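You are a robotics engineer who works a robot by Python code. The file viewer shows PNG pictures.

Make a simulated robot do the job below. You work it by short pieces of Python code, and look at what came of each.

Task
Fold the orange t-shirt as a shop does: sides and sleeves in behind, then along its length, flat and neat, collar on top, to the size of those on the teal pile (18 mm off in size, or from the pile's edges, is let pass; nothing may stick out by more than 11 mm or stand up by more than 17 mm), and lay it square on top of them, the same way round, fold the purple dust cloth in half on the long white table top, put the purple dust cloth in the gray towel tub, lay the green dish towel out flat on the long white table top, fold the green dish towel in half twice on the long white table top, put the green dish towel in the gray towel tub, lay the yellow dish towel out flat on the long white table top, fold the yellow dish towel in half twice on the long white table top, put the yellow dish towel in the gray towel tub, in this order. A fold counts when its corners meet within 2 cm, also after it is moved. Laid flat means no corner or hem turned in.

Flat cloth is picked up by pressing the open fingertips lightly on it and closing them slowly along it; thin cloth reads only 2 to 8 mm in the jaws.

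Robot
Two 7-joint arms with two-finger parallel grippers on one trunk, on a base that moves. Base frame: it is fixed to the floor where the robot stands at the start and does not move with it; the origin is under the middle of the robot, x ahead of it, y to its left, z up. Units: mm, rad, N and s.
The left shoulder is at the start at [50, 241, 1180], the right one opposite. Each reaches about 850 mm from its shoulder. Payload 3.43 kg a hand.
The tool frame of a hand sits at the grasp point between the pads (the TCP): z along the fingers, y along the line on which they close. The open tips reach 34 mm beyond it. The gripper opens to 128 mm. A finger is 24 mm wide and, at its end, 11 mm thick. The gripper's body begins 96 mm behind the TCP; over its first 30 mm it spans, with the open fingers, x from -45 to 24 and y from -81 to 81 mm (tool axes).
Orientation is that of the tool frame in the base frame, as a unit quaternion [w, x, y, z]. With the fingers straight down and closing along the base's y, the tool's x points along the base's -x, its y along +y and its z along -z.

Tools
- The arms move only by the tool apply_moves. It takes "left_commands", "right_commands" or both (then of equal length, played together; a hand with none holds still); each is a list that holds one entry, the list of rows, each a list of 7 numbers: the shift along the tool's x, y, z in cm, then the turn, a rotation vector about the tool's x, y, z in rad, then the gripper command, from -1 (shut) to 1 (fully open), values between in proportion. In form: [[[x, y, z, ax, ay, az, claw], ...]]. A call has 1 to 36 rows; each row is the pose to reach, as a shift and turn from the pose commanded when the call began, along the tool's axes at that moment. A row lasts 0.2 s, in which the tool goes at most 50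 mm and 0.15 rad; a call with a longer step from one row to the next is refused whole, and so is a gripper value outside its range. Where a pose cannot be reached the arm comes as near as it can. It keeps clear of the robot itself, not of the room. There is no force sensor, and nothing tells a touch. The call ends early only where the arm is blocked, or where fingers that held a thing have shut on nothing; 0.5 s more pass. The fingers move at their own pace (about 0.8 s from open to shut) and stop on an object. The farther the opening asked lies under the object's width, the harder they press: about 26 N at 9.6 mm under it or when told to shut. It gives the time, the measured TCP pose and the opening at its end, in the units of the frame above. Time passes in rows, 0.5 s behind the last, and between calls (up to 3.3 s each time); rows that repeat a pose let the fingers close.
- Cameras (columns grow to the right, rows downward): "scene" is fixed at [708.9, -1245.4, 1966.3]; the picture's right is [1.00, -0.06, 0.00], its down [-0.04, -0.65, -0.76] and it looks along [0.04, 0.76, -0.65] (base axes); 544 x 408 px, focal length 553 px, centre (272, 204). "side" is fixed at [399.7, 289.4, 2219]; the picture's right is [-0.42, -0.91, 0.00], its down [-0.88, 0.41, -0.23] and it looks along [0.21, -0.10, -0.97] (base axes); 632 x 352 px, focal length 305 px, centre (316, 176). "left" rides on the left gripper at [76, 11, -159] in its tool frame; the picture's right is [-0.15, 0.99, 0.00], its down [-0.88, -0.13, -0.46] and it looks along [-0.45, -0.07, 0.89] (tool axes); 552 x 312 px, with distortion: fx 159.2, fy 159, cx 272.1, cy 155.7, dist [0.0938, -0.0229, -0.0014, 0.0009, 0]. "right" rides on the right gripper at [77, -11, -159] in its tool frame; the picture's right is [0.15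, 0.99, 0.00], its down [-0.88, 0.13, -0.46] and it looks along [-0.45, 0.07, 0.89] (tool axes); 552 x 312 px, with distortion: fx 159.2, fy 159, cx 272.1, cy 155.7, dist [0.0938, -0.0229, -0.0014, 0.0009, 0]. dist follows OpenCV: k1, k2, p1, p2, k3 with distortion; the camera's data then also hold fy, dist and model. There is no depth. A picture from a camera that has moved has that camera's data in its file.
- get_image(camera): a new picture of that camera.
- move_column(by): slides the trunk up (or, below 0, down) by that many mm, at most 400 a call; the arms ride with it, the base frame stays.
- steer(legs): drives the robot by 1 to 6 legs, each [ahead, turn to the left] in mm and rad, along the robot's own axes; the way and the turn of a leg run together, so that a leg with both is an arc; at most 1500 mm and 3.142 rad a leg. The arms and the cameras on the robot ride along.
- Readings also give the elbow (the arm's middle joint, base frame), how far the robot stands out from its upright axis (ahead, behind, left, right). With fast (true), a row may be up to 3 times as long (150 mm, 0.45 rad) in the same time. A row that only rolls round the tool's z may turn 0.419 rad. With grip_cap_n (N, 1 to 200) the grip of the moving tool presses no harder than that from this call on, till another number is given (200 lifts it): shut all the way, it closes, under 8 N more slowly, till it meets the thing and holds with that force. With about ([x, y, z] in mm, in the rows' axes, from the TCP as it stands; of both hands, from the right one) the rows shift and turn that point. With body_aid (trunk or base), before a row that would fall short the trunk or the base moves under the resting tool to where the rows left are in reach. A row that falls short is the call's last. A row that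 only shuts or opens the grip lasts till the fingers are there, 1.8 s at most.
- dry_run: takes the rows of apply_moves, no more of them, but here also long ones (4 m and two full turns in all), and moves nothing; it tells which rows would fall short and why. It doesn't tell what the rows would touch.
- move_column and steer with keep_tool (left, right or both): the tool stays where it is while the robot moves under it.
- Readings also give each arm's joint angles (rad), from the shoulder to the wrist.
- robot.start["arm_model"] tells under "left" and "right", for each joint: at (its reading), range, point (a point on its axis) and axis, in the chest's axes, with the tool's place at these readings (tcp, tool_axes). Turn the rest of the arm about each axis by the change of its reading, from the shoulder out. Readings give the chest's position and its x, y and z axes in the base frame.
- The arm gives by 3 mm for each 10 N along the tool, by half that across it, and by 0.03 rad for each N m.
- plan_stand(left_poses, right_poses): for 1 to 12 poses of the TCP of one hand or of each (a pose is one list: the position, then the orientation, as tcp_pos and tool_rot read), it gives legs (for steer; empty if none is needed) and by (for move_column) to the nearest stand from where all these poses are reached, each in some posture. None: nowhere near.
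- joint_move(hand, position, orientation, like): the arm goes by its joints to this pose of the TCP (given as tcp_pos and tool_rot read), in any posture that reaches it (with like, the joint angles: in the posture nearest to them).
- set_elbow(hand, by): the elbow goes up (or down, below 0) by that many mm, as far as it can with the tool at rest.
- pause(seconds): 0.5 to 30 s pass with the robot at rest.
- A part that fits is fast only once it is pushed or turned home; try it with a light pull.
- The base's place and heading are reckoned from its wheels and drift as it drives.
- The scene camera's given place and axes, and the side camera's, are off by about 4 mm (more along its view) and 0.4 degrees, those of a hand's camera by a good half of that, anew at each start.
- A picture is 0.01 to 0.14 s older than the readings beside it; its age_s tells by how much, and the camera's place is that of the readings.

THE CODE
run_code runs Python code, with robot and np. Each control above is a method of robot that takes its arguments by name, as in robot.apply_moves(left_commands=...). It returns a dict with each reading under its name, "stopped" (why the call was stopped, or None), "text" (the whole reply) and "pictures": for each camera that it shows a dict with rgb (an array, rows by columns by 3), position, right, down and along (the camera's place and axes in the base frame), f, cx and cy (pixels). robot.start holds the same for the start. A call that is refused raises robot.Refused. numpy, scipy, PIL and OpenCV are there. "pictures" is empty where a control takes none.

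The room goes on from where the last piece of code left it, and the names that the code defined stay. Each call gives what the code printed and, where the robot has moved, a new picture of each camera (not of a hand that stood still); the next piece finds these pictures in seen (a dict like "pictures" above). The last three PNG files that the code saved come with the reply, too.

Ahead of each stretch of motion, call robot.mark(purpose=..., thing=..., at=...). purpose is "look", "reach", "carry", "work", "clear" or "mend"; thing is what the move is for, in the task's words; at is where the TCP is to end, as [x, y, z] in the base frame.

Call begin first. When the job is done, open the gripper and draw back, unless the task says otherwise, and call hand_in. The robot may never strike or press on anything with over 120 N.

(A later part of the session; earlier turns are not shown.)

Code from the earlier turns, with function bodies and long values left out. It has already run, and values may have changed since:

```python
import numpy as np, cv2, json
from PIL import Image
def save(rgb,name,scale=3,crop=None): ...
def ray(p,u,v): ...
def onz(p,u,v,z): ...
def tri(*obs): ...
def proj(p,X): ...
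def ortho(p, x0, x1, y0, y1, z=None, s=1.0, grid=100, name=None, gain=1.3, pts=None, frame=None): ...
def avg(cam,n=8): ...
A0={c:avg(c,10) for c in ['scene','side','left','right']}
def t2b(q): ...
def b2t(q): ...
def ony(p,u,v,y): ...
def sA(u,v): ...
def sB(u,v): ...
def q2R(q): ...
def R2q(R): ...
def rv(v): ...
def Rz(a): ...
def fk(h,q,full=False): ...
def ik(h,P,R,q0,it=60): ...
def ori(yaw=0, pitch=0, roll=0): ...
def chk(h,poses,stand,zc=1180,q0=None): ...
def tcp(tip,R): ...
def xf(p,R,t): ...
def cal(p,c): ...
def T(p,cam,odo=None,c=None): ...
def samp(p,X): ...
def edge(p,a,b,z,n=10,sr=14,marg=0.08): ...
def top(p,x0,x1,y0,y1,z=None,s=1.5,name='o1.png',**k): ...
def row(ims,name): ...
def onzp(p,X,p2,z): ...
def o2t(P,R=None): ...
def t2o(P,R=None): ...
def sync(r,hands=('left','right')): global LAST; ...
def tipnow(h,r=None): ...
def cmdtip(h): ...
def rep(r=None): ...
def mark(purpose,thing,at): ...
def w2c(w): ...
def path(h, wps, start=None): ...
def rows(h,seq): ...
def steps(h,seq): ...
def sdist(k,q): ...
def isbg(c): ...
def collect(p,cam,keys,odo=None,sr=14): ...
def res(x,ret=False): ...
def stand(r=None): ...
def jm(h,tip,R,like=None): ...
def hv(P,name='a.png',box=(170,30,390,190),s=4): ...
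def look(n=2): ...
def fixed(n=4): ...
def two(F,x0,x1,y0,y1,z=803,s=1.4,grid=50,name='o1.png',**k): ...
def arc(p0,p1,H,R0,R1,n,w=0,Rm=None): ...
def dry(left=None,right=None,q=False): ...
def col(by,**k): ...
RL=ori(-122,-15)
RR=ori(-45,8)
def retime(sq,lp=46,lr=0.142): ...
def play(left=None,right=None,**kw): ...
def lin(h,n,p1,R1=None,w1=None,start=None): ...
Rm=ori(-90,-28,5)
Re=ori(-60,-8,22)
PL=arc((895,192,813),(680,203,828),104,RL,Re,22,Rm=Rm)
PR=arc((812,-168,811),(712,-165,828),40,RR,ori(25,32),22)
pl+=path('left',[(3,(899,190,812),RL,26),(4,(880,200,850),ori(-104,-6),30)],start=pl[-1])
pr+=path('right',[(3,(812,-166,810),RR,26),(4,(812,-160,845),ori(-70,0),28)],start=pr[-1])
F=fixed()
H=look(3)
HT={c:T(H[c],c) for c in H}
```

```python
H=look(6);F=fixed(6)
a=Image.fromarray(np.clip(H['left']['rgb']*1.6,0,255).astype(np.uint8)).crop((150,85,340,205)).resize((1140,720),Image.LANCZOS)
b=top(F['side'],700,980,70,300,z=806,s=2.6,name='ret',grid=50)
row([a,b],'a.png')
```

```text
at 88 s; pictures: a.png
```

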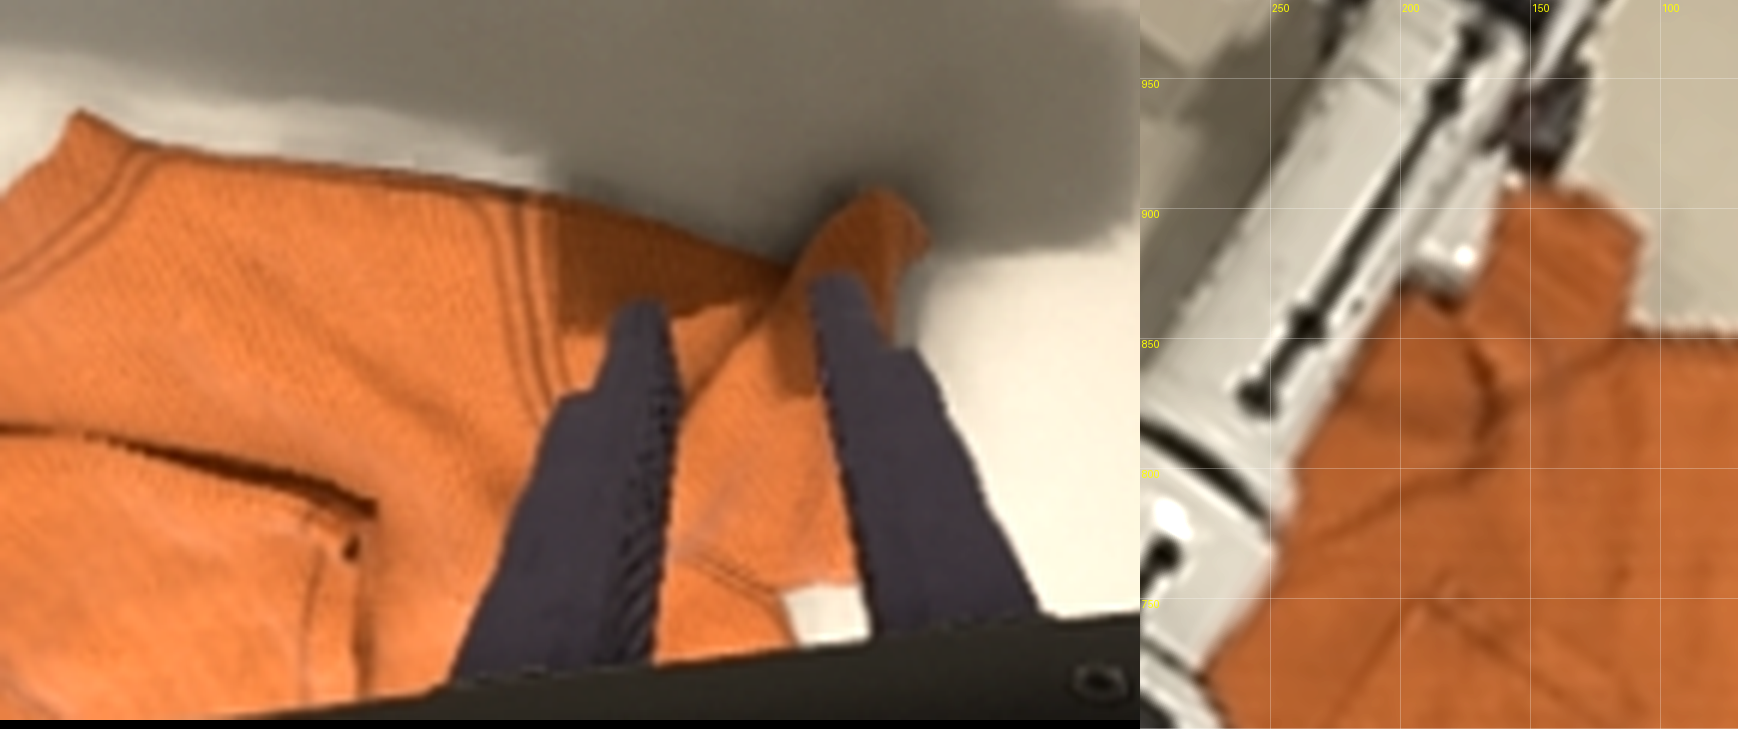

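```python
mark('reach','orange t-shirt far shoulder and hem',(862,215,836))
RL=ori(-92,0);RR=ori(-92,0)
pl=path('left',[(3,(864,214,822),RL,26),(3,(862,215,801),RL,26),(1,None,None,None)]);pr=path('right',[(3,(823,-161,822),RR,23),(3,(824,-161,800.8),RR,23),(1,None,None,None)])
pl+=lin('left',6,(852,216,801),None,0,start=pl[-1]);pr+=lin('right',6,(815,-161,800.8),None,0,start=pr[-1])
pl+=[pl[-1]]*2;pr+=[pr[-1]]*2
r=play(pl,pr)
hv(look(),box=(170,60,380,190),s=4)
```

```text
t 91.6 stopped None | base [227.   9.] -6.4 chest z 1215.1
  left tip [852.  216.8 803.3] err [-0.   0.8  2.3] w 0.1 q [ 1.44  0.49 -1.86  0.9   1.7  -1.22 -1.08] elb [ 595.  340. 1173.]
  right tip [ 815.8 -160.7  802.9] err [0.8 0.3 2.1] w 3.1 q [ 1.41  0.08 -1.84  0.67 -1.45  1.26 -1.05] elb [ 552. -276. 1160.]
at 92 s; pictures: scene, right, left, side, a.png
```

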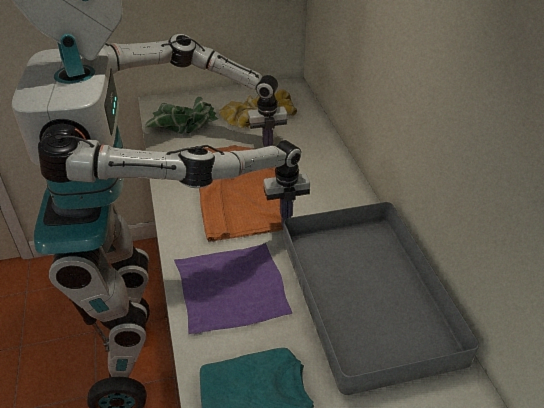

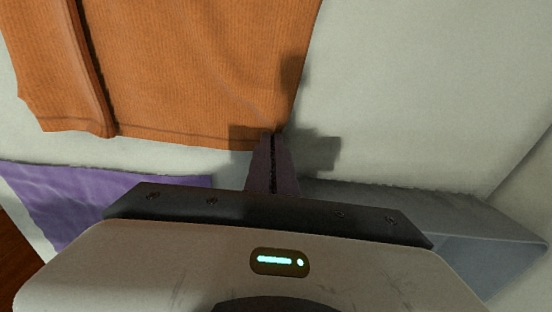

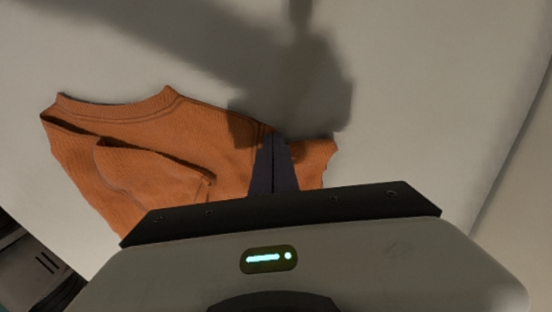

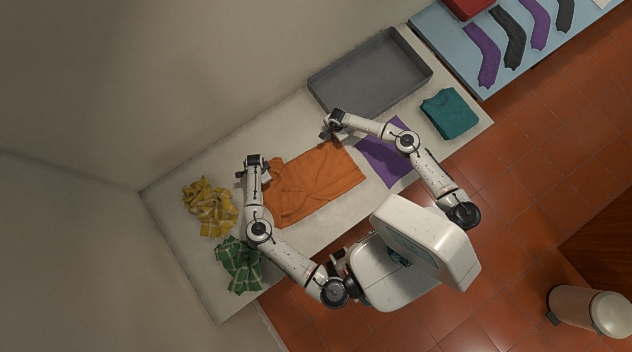

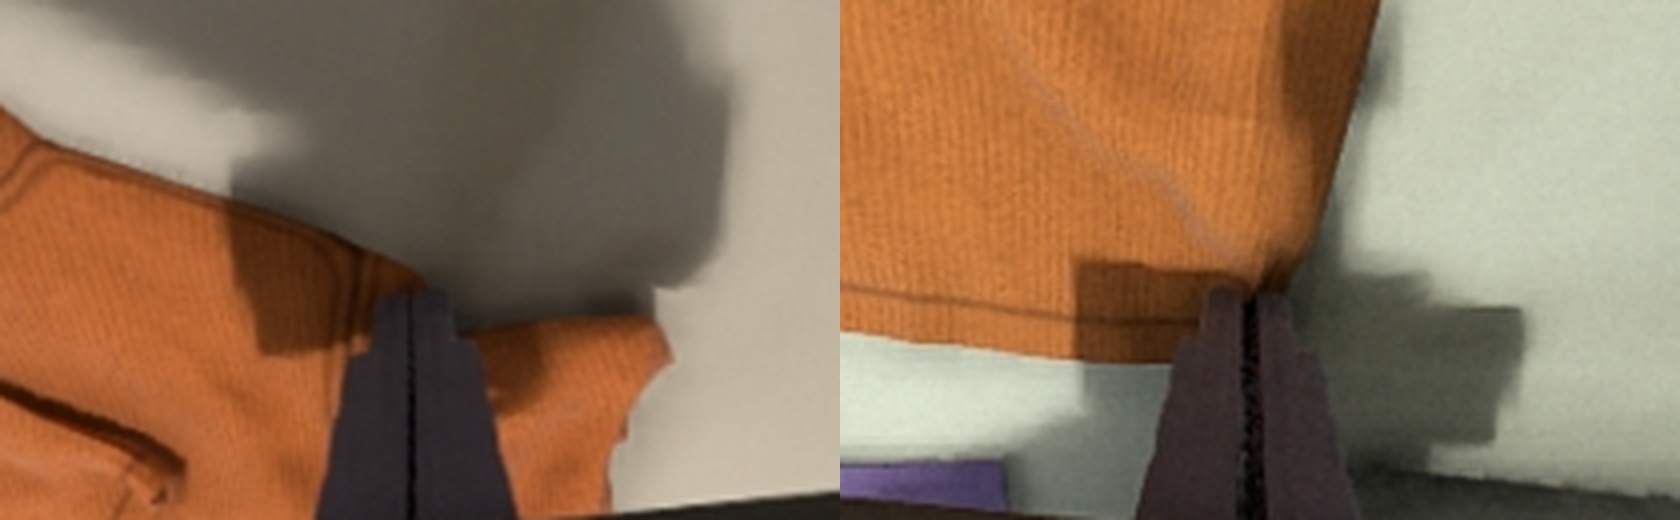

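```python
mark('mend','orange t-shirt far shoulder',(850,238,836))
pl=path('left',[(5,(848,238,801.3),RL,0),(2,(848,238,822),RL,10),(3,(856,232,842),RL,40)])
r=play(pl)
F=fixed();H=look(4);HT={c:T(H[c],c) for c in H}
row([top(HT['left'],540,980,60,350,z=804,s=1.7,name='ret',grid=50),top(F['side'],540,980,-220,350,z=804,s=1.7,name='ret',grid=50)],'o2.png')
```

```text
t 94.0 stopped None | base [227.   9.] -6.4 chest z 1215.5
  left tip [855.6 232.6 843.8] err [-0.4  0.6  1.8] w 40.0 q [ 1.52  0.54 -1.87  0.95  1.73 -1.28 -1.1 ] elb [ 593.  353. 1196.]
  right tip [ 815.8 -160.7  802.9] err [0.8 0.3 2.1] w 3.1 q [ 1.41  0.08 -1.84  0.67 -1.45  1.26 -1.06] elb [ 552. -276. 1160.]
at 98 s; pictures: scene, left, side, o2.png
```

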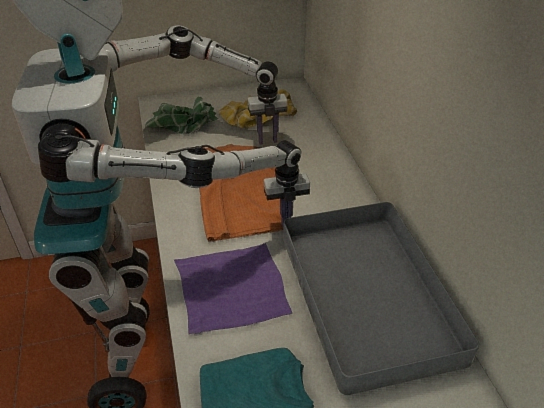

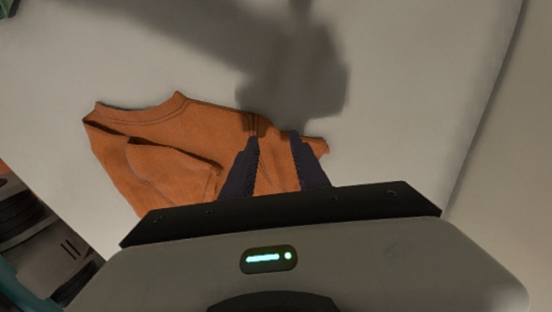

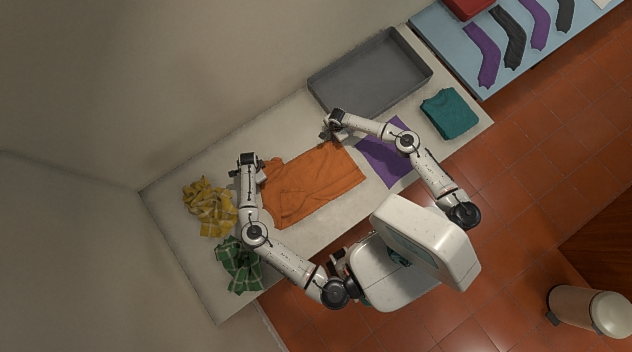

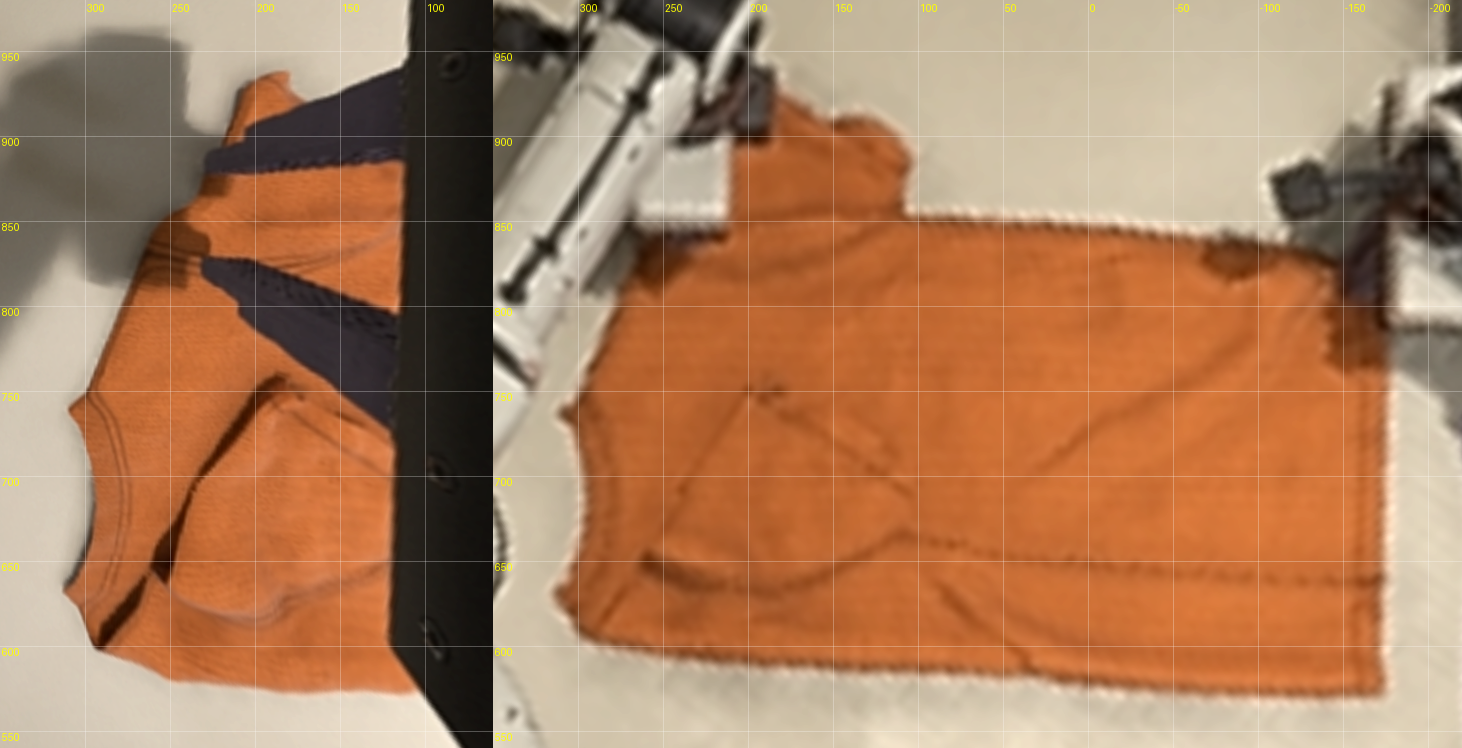

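```python
mark('reach','orange t-shirt far shoulder',(858,215,836))
pl=path('left',[(3,(858,216,820),RL,40),(2,(858,215,800.8),RL,40),(1,None,None,None)])
pl+=lin('left',8,(843,215,800.8),None,0,start=pl[-1]);pl+=[pl[-1]]*2
r=play(pl)
hv(look(),box=(170,60,380,190),s=4)
```

```text
t 101.1 stopped None | base [227.   9.] -6.4 chest z 1215.5
  left tip [842.8 215.7 803.4] err [-0.2  0.7  2.6] w 3.4 q [ 1.44  0.52 -1.86  0.97  1.68 -1.22 -1.05] elb [ 593.  347. 1175.]
  right tip [ 815.7 -160.8  802.9] err [0.7 0.2 2.1] w 3.1 q [ 1.41  0.08 -1.84  0.67 -1.45  1.26 -1.06] elb [ 552. -276. 1160.]
at 101 s; pictures: scene, left, side, a.png
```

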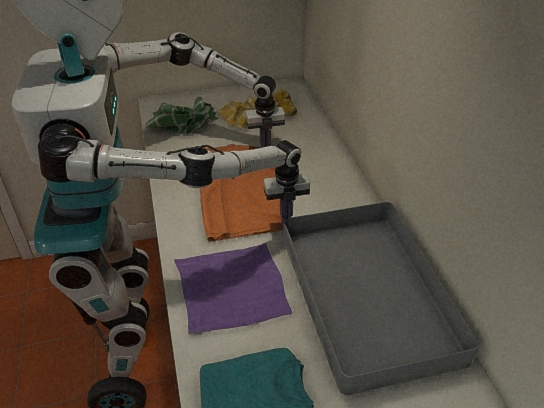

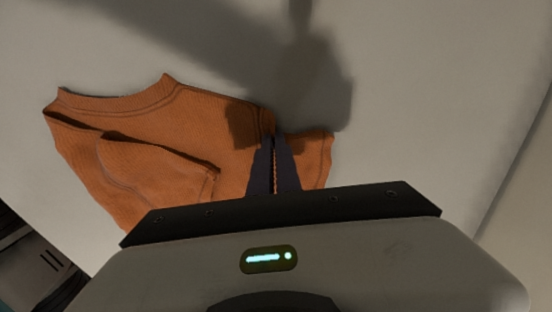

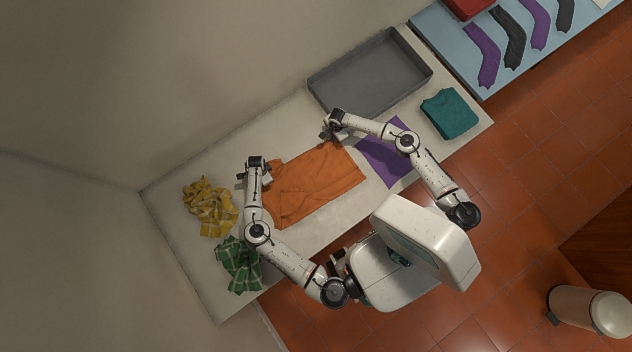

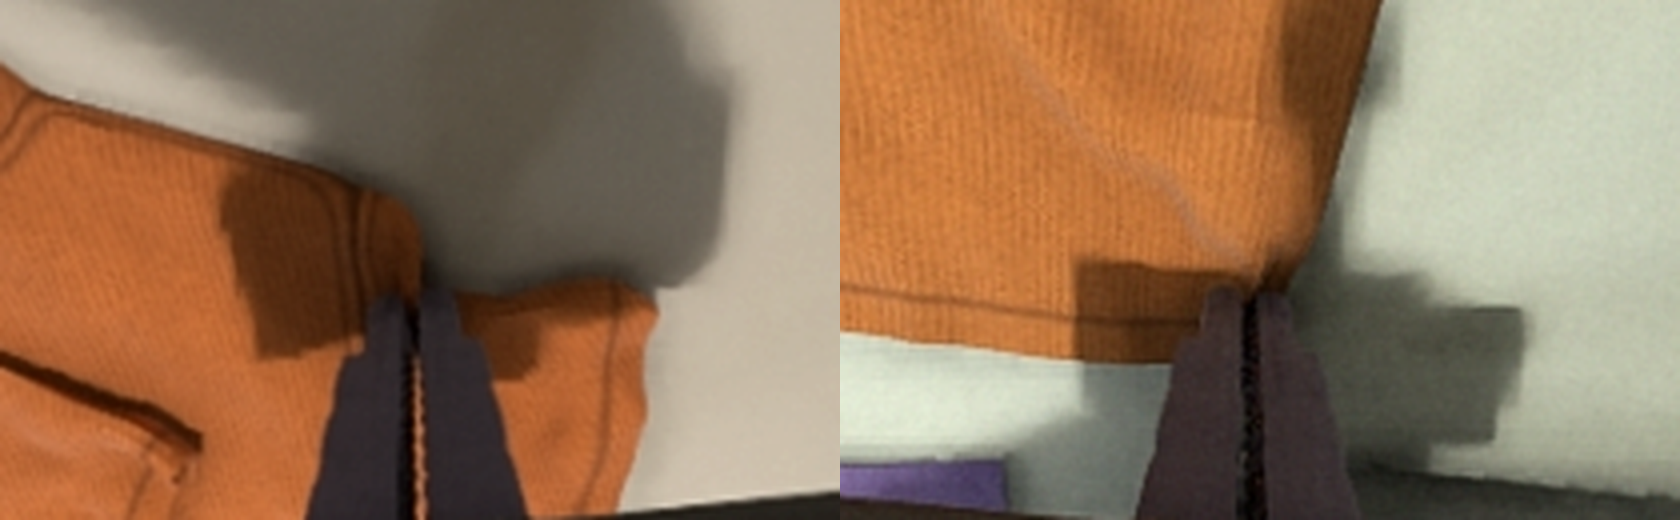

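```python
mark('work','orange t-shirt far side',(738,220,858))
pl=arc((843,215,803),(740,220,827),38,RL,ori(-92,0,25),14);pr=arc((815,-161,803),(728,-157,821),34,RR,ori(-92,0,35),14)
r=play(pl,pr)
F=fixed();H=look(3);HT={c:T(H[c],c) for c in H}
two(F,520,900,-230,370,s=1.3,z=808)
row([top(HT['left'],540,900,100,350,z=810,s=1.6,name='ret',grid=50),top(HT['right'],540,900,-220,150,z=808,s=1.6,name='ret',grid=50)],'o2.png')
```

```text
t 104.4 stopped None | base [227.   9.] -6.4 chest z 1212.8
  left tip [740.2 220.7 828.3] err [0.2 0.7 1.3] w 3.4 q [ 1.58  1.   -2.08  2.05  0.85 -1.01 -0.15] elb [ 515.  470. 1205.]
  right tip [ 728.  -157.4  821.4] err [-0.  -0.4  0.4] w 2.9 q [ 1.56  0.5  -2.14  1.95 -2.52  1.06  0.22] elb [ 510. -403. 1199.]
at 105 s; pictures: scene, right, left, side, o1.png, o2.png
```

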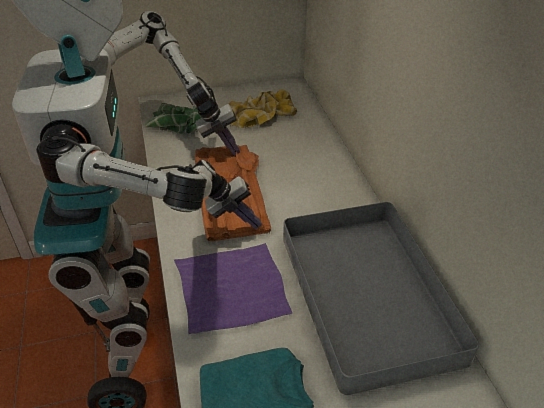

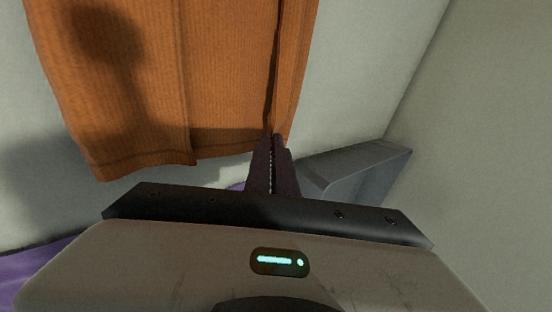

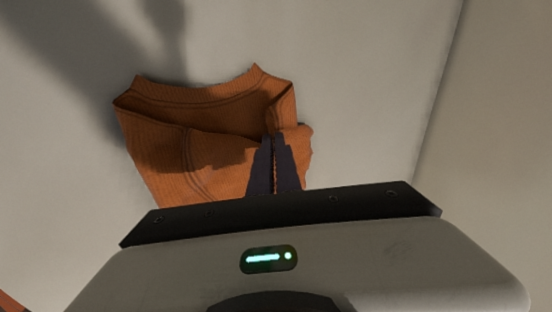

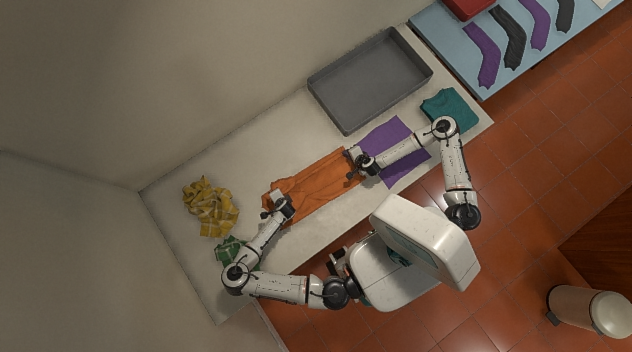

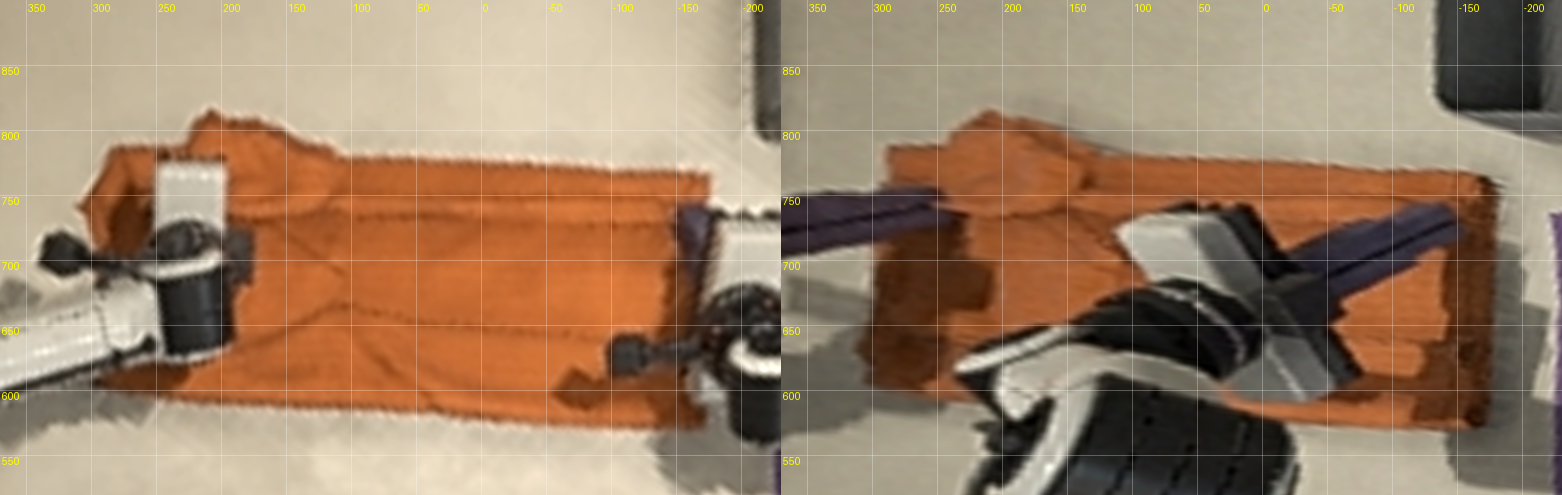

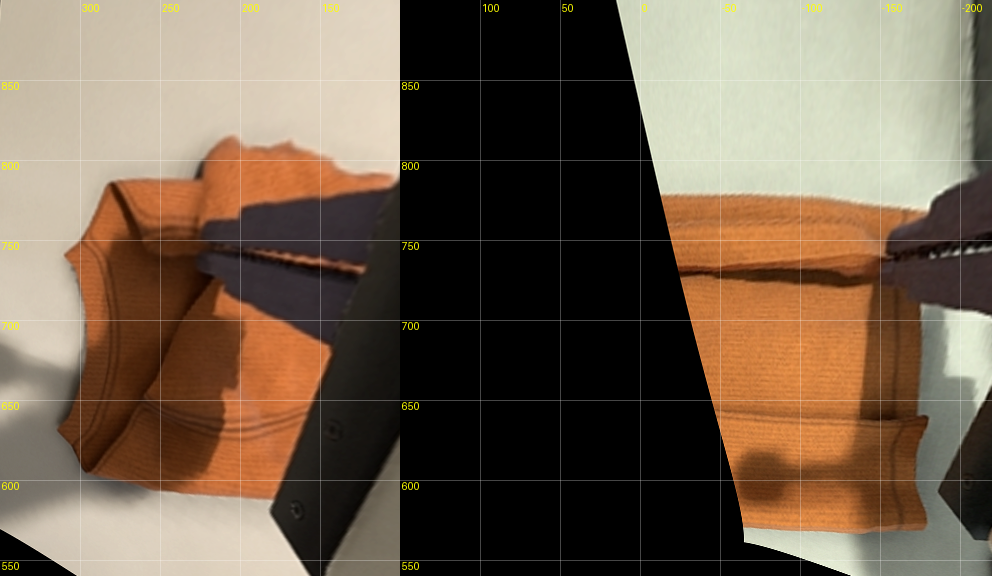

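```python
mark('clear','orange t-shirt far side',(770,205,915))
pl=path('left',[(2,(735,220,821),ori(-92,0,27),0),(3,(728,220,821),ori(-92,0,27),26),(3,(730,218,850),ori(-80,0,18),32),(9,(775,203,885),ori(-15,-8,0),32)])
pr=path('right',[(2,(722,-157,814),ori(-92,0,40),0),(3,(713,-157,815),ori(-92,0,40),26),(3,(698,-158,840),ori(-85,0,34),30),(9,(680,-150,900),ori(-20,8,0),40)])
r=play(pl,pr)
F=fixed();H=look(3);HT={c:T(H[c],c) for c in H}
two(F,520,900,-230,370,s=1.3,z=808)
row([top(HT['left'],540,900,60,350,z=815,s=1.8,name='ret',grid=50),top(HT['right'],540,900,-220,250,z=812,s=1.8,name='ret',grid=50)],'o2.png')
```

```text
t 109.2 stopped None | base [227.   9.] -6.4 chest z 1215.5
  left tip [774.9 203.2 886.4] err [-0.1  0.2  1.4] w 31.0 q [ 1.59  0.63 -1.8   1.28  1.71 -1.48  0.48] elb [ 583.  380. 1215.]
  right tip [ 679.9 -150.5  900.6] err [-0.1 -0.5  0.6] w 40.6 q [ 1.92  0.39 -2.15  1.8  -1.48  1.08 -1.58] elb [ 514. -372. 1304.]
at 109 s; pictures: scene, right, left, side, o1.png, o2.png
```

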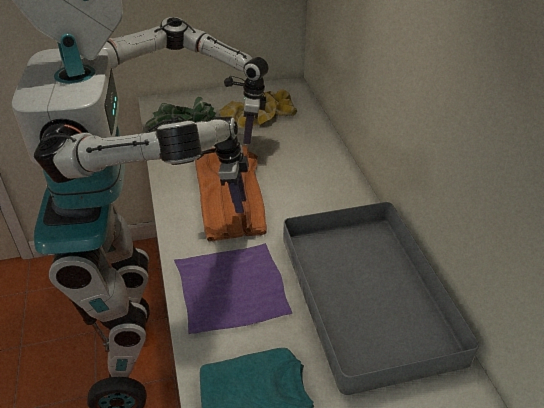

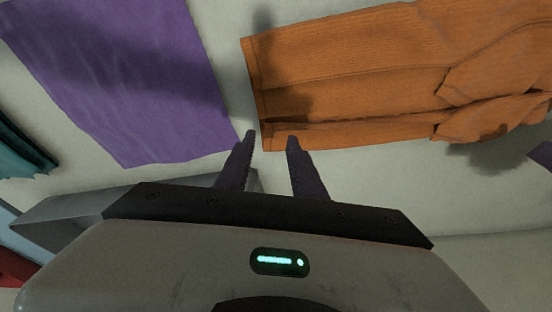

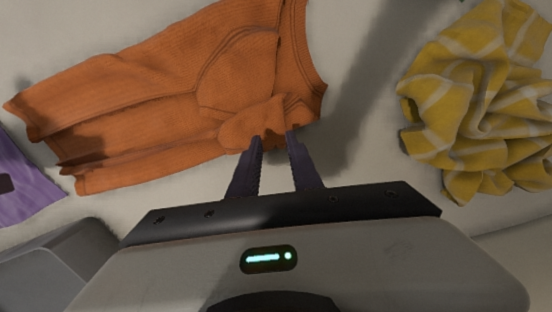

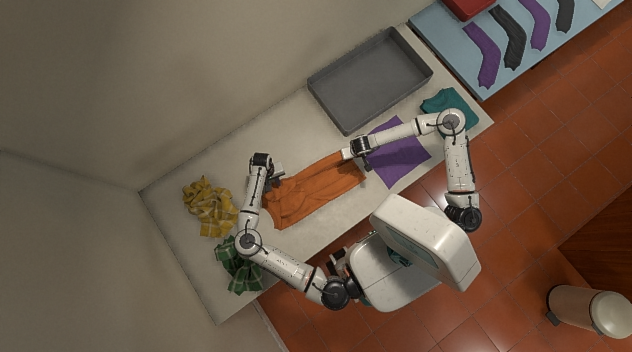

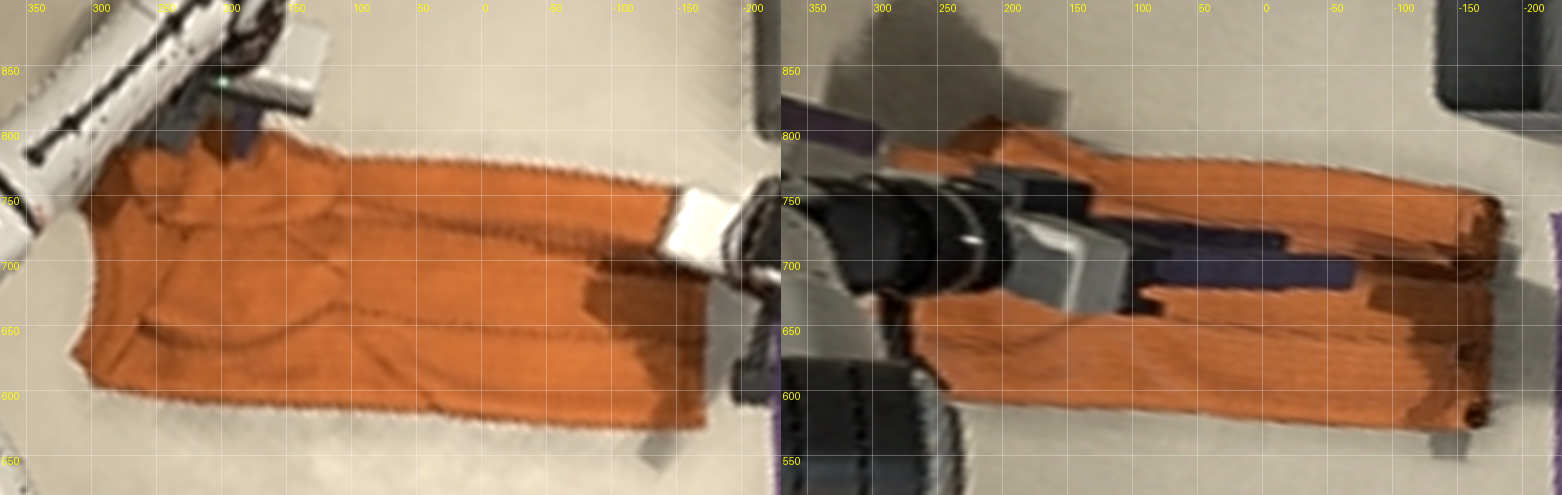

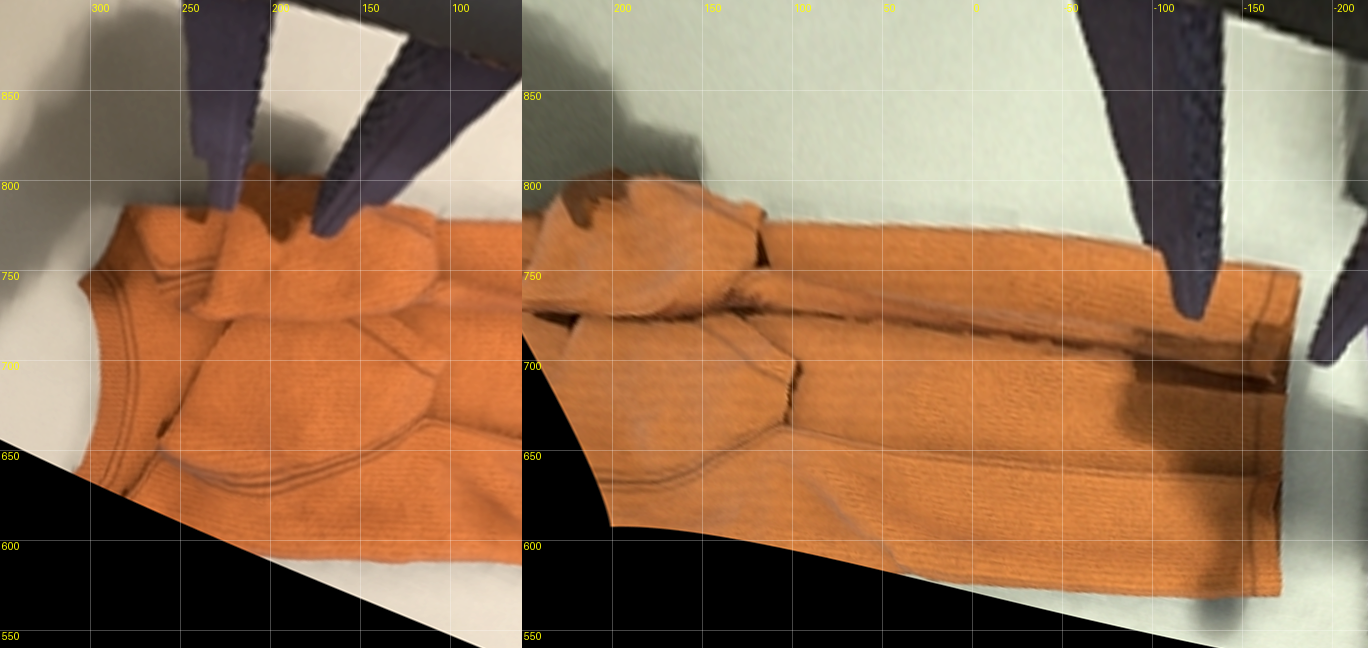

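```python
rep()
mark('reach','orange t-shirt far sleeve',(806,192,837))
RL=ori(0,-12)
pl=path('left',[(4,(800,193,835),RL,38),(3,(799,193,803.5),RL,38),(1,None,None,None)])
r=play(pl)
hv({'left':avg('left',3)},box=(190,70,360,190),s=5)
```

```text
t 109.2 stopped None | base [227.   9.] -6.4 chest z 1215.5
  left tip [774.9 203.2 886.4] err [-0.1  0.2  1.4] w 31.0 q [ 1.59  0.63 -1.8   1.28  1.71 -1.48  0.48] elb [ 583.  380. 1215.]
  right tip [ 679.9 -150.5  900.6] err [-0.1 -0.5  0.6] w 40.6 q [ 1.92  0.39 -2.15  1.8  -1.48  1.08 -1.58] elb [ 514. -372. 1304.]
t 110.9 stopped None | base [227.   9.] -6.4 chest z 1215.5
  left tip [799.  193.7 804.7] err [0.  0.7 1.2] w 37.9 q [ 1.4   0.44 -1.78  0.85  1.74 -1.44  0.52] elb [ 599.  322. 1161.]
  right tip [ 679.8 -150.3  900.6] err [-0.2 -0.3  0.6] w 40.6 q [ 1.92  0.39 -2.15  1.8  -1.49  1.08 -1.58] elb [ 514. -372. 1304.]
at 111 s; pictures: scene, left, side, a.png
```

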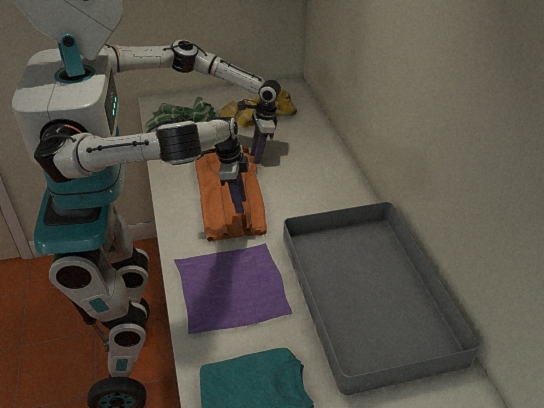

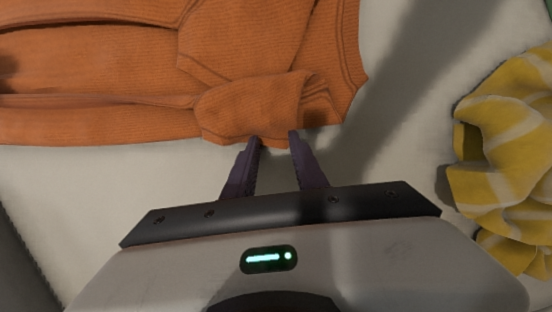

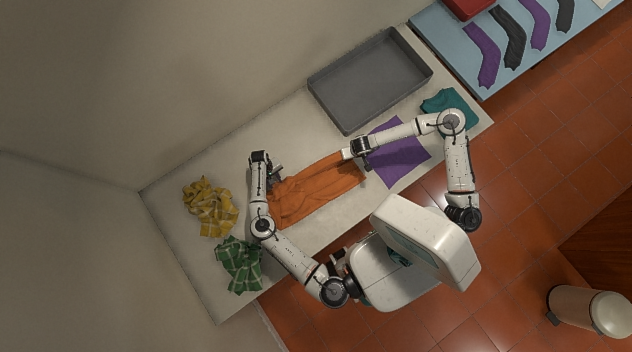

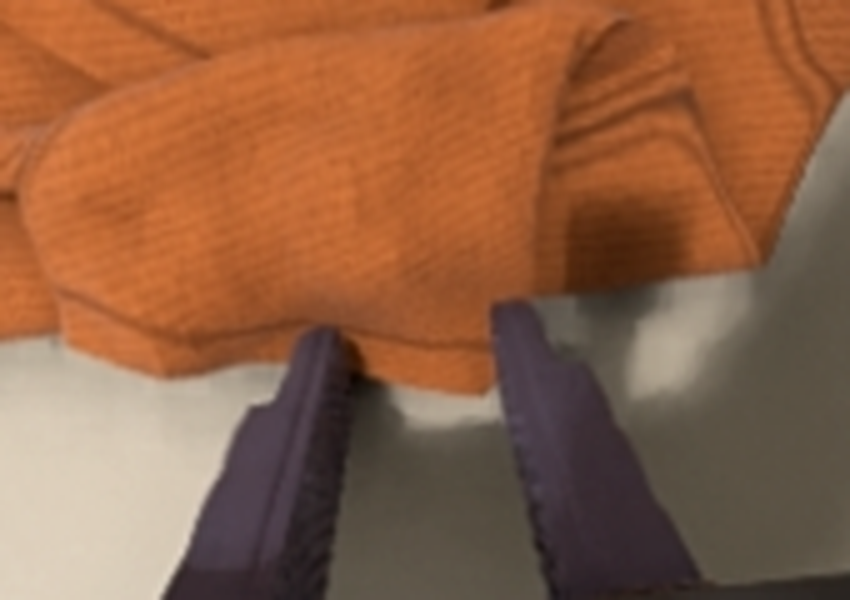

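```python
mark('work','orange t-shirt far sleeve',(803,193,837))
pl=lin('left',7,(795,193,803),None,0);pl+=[pl[-1]]*2
r=play(pl)
hv({'left':avg('left',3)},box=(190,70,360,190),s=5)
```

```text
t 124.1 stopped None | base [227.   9.] -6.4 chest z 1215.5
  left tip [795.3 193.6 804.7] err [0.3 0.6 1.7] w 3.4 q [ 1.4   0.45 -1.78  0.89  1.73 -1.43  0.53] elb [ 598.  327. 1162.]
  right tip [ 679.8 -150.4  900.6] err [-0.2 -0.4  0.6] w 40.6 q [ 1.92  0.4  -2.15  1.8  -1.49  1.08 -1.58] elb [ 514. -372. 1304.]
at 124 s; pictures: scene, left, side, a.png
```

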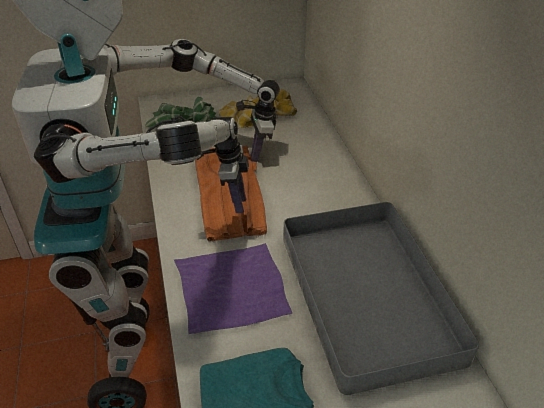

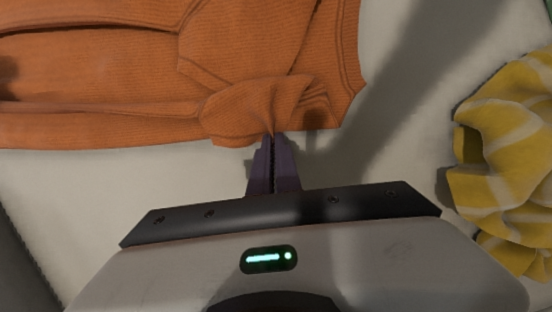

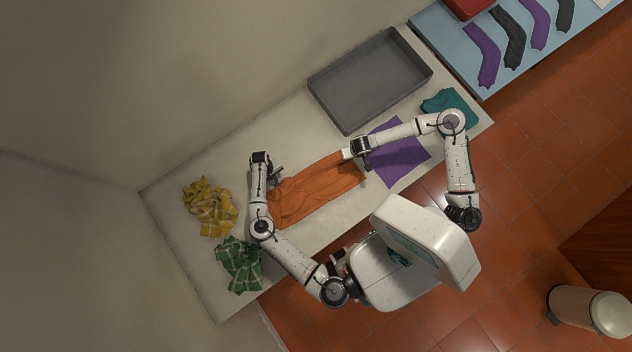

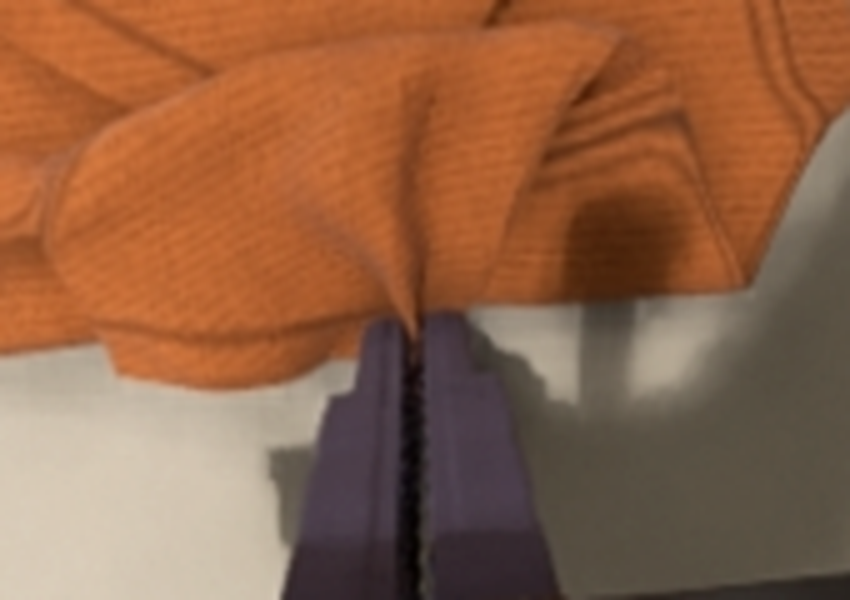

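```python
mark('work','orange t-shirt far sleeve',(645,195,858))
pl=path('left',[(4,(785,193,850),ori(0,2),0),(5,(745,194,878),ori(0,22),0),(5,(700,195,862),ori(0,43),0),(4,(670,195,838),ori(0,57),0)])
r=play(pl)
F=fixed();H=look(3);HT={c:T(H[c],c) for c in H}
row([top(F['side'],540,850,60,350,z=812,s=1.8,name='ret',grid=50),top(HT['right'],540,850,60,350,z=815,s=1.8,name='ret',grid=50),Image.fromarray(np.clip(H['left']['rgb']*1.5,0,255).astype(np.uint8)).crop((170,60,370,190)).resize((800,520),Image.LANCZOS)],'o2.png')
```

```text
t 128.1 stopped None | base [227.   9.] -6.4 chest z 1215.5
  left tip [669.3 195.  839.2] err [-0.7 -0.   1.2] w 3.4 q [ 1.09  0.93 -2.16  2.35 -0.34 -1.57  2.03] elb [ 500.  460. 1113.]
  right tip [ 679.8 -150.4  900.6] err [-0.2 -0.4  0.6] w 40.6 q [ 1.92  0.4  -2.15  1.8  -1.49  1.08 -1.58] elb [ 514. -372. 1304.]
at 128 s; pictures: scene, left, side, o2.png
```

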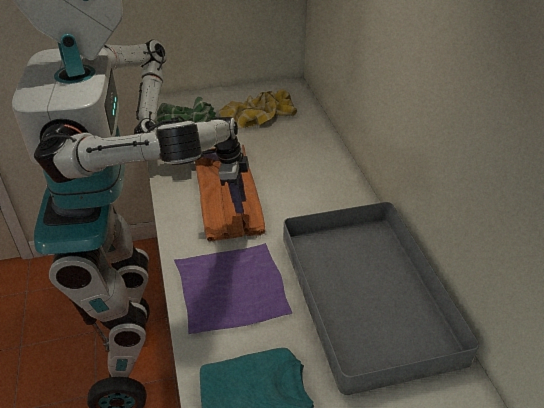

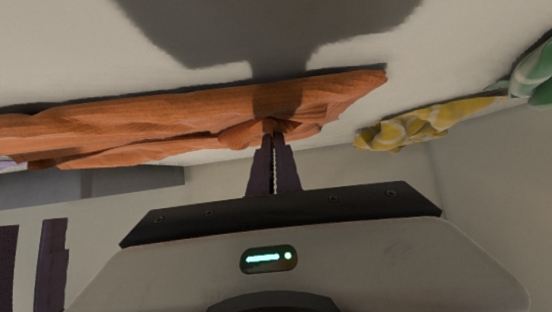

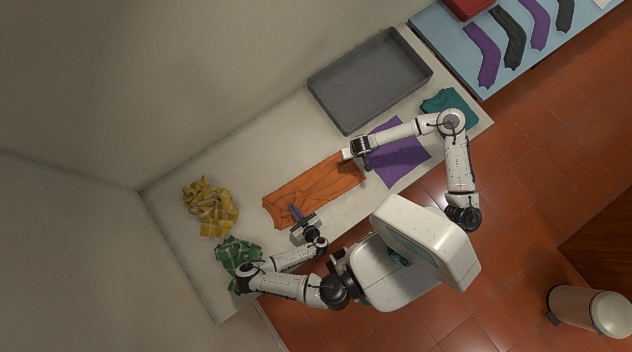

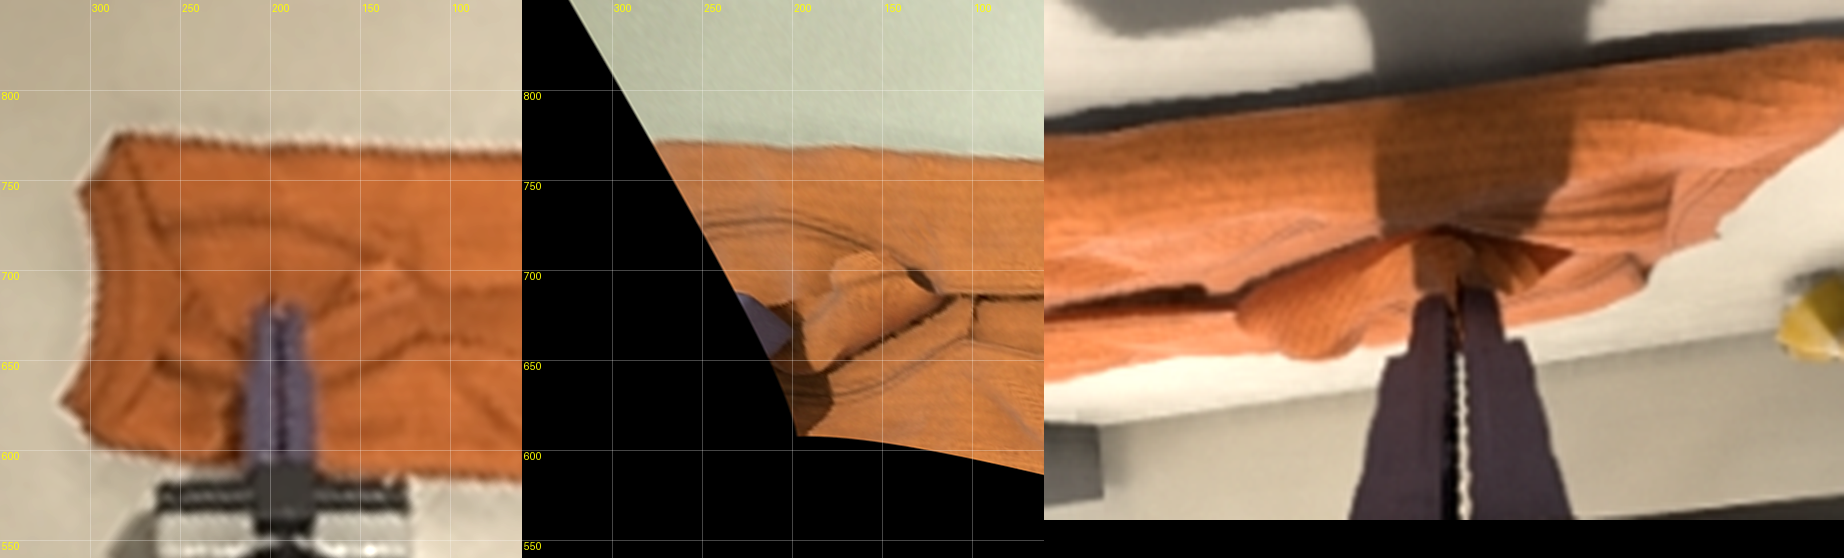

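```python
def widths(p,x0=585,x1=770,y0=-165,y1=280,n=10,z=809):
    a=edge(p,(x0-12,y0),(x0+12,y1),z,n=n,sr=22,marg=0);b=edge(p,(x1-8,y0),(x1+8,y1),z,n=n,sr=22,marg=0)
    print('near',a[:,0].round(),a[:,1].round());print('far ',b[:,0].round(),b[:,1].round())
widths(F['side']);widths(F['scene']);widths(HT['right'])
two(F,540,820,-230,370,s=1.3,z=809)
row([top(T(A0[c],c),440,760,-850,-560,z=z,s=1.7,name='ret',grid=50,gain=1.6) for c,z in [('side',830),('scene',830),('right',830)]],'o2.png')
```

```text
near [569. 569. 571. 575. 582. 583. 581. 594. 584. 599.] [-165. -115.  -66.  -16.   33.   82.  132.  181.  231.  280.]
far  [754. 758. 761. 763. 766. 767. 769. 771. 773. 777.] [-165. -115.  -66.  -17.   33.   82.  132.  181.  231.  280.]
near [571. 569. 572. 574. 579. 583. 584. 588. 591. 616.] [-165. -115.  -66.  -16.   33.   82.  132.  181.  231.  279.]
far  [748. 756. 761. 763. 766. 768. 759. 772. 764. 763.] [-164. -115.  -66.  -17.   33.   82.  132.  181.  231.  281.]
near [568. 568.] [-165. -115.]
far  [753. 748. 765. 764. 764. 767. 770. 774. 775.] [-165. -115.  -66.  -17.   33.   82.  132.  181.  231.]
at 128 s; pictures: o1.png, o2.png
```

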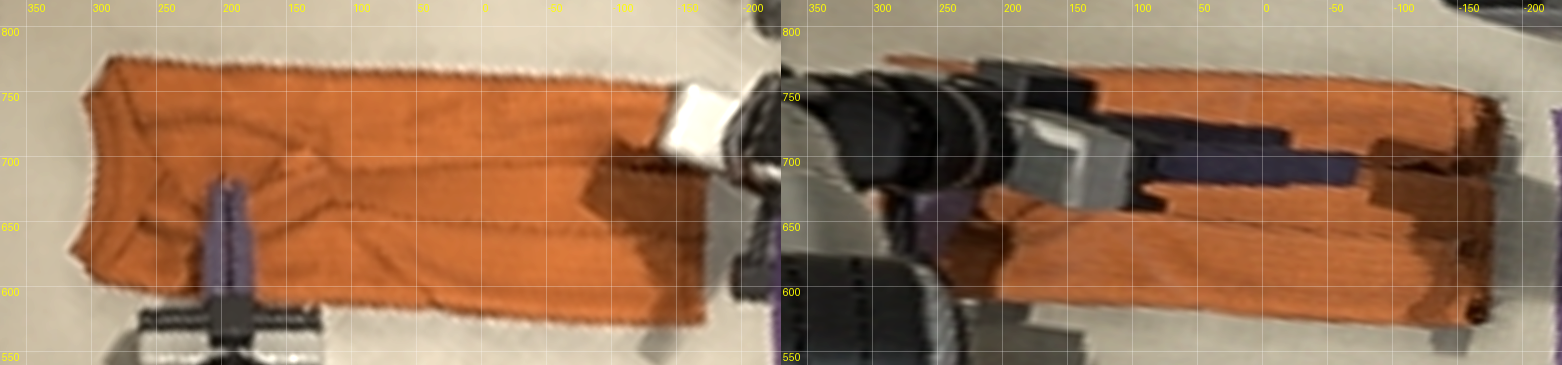

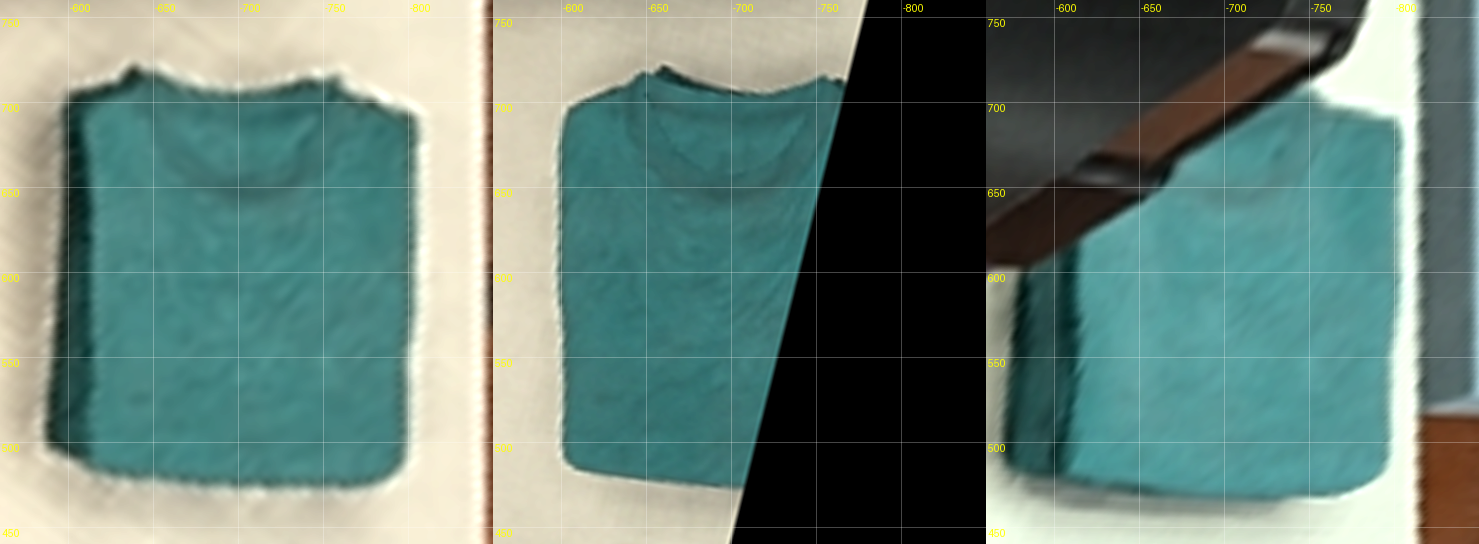

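```python
mark('clear','orange t-shirt far sleeve',(655,150,930))
pl=path('left',[(2,(668,193,831),ori(-6,57),0),(2,(664,193,830),ori(-6,56),14),(2,(650,194,830),ori(-4,53),30),(3,(648,194,850),ori(0,38),32),(8,(690,120,920),ori(0,5),36)])
r=play(pl)
F=fixed();H=look(3);HT={c:T(H[c],c) for c in H}
row([top(F['side'],540,850,60,350,z=812,s=1.8,name='ret',grid=50),top(HT['left'],540,850,60,350,z=815,s=1.8,name='ret',grid=50),top(HT['right'],540,850,60,350,z=815,s=1.8,name='ret',grid=50)],'o2.png')
```

```text
t 131.9 stopped None | base [227.   9.] -6.4 chest z 1214.9
  left tip [689.5 120.2 921.3] err [-0.5  0.2  1.3] w 35.9 q [ 1.57  0.73 -1.65  1.92  1.46 -1.48  1.31] elb [ 569.  404. 1212.]
  right tip [ 679.8 -150.3  900.6] err [-0.2 -0.3  0.6] w 40.6 q [ 1.92  0.4  -2.15  1.8  -1.48  1.08 -1.58] elb [ 514. -372. 1304.]
at 132 s; pictures: scene, left, side, o2.png
```

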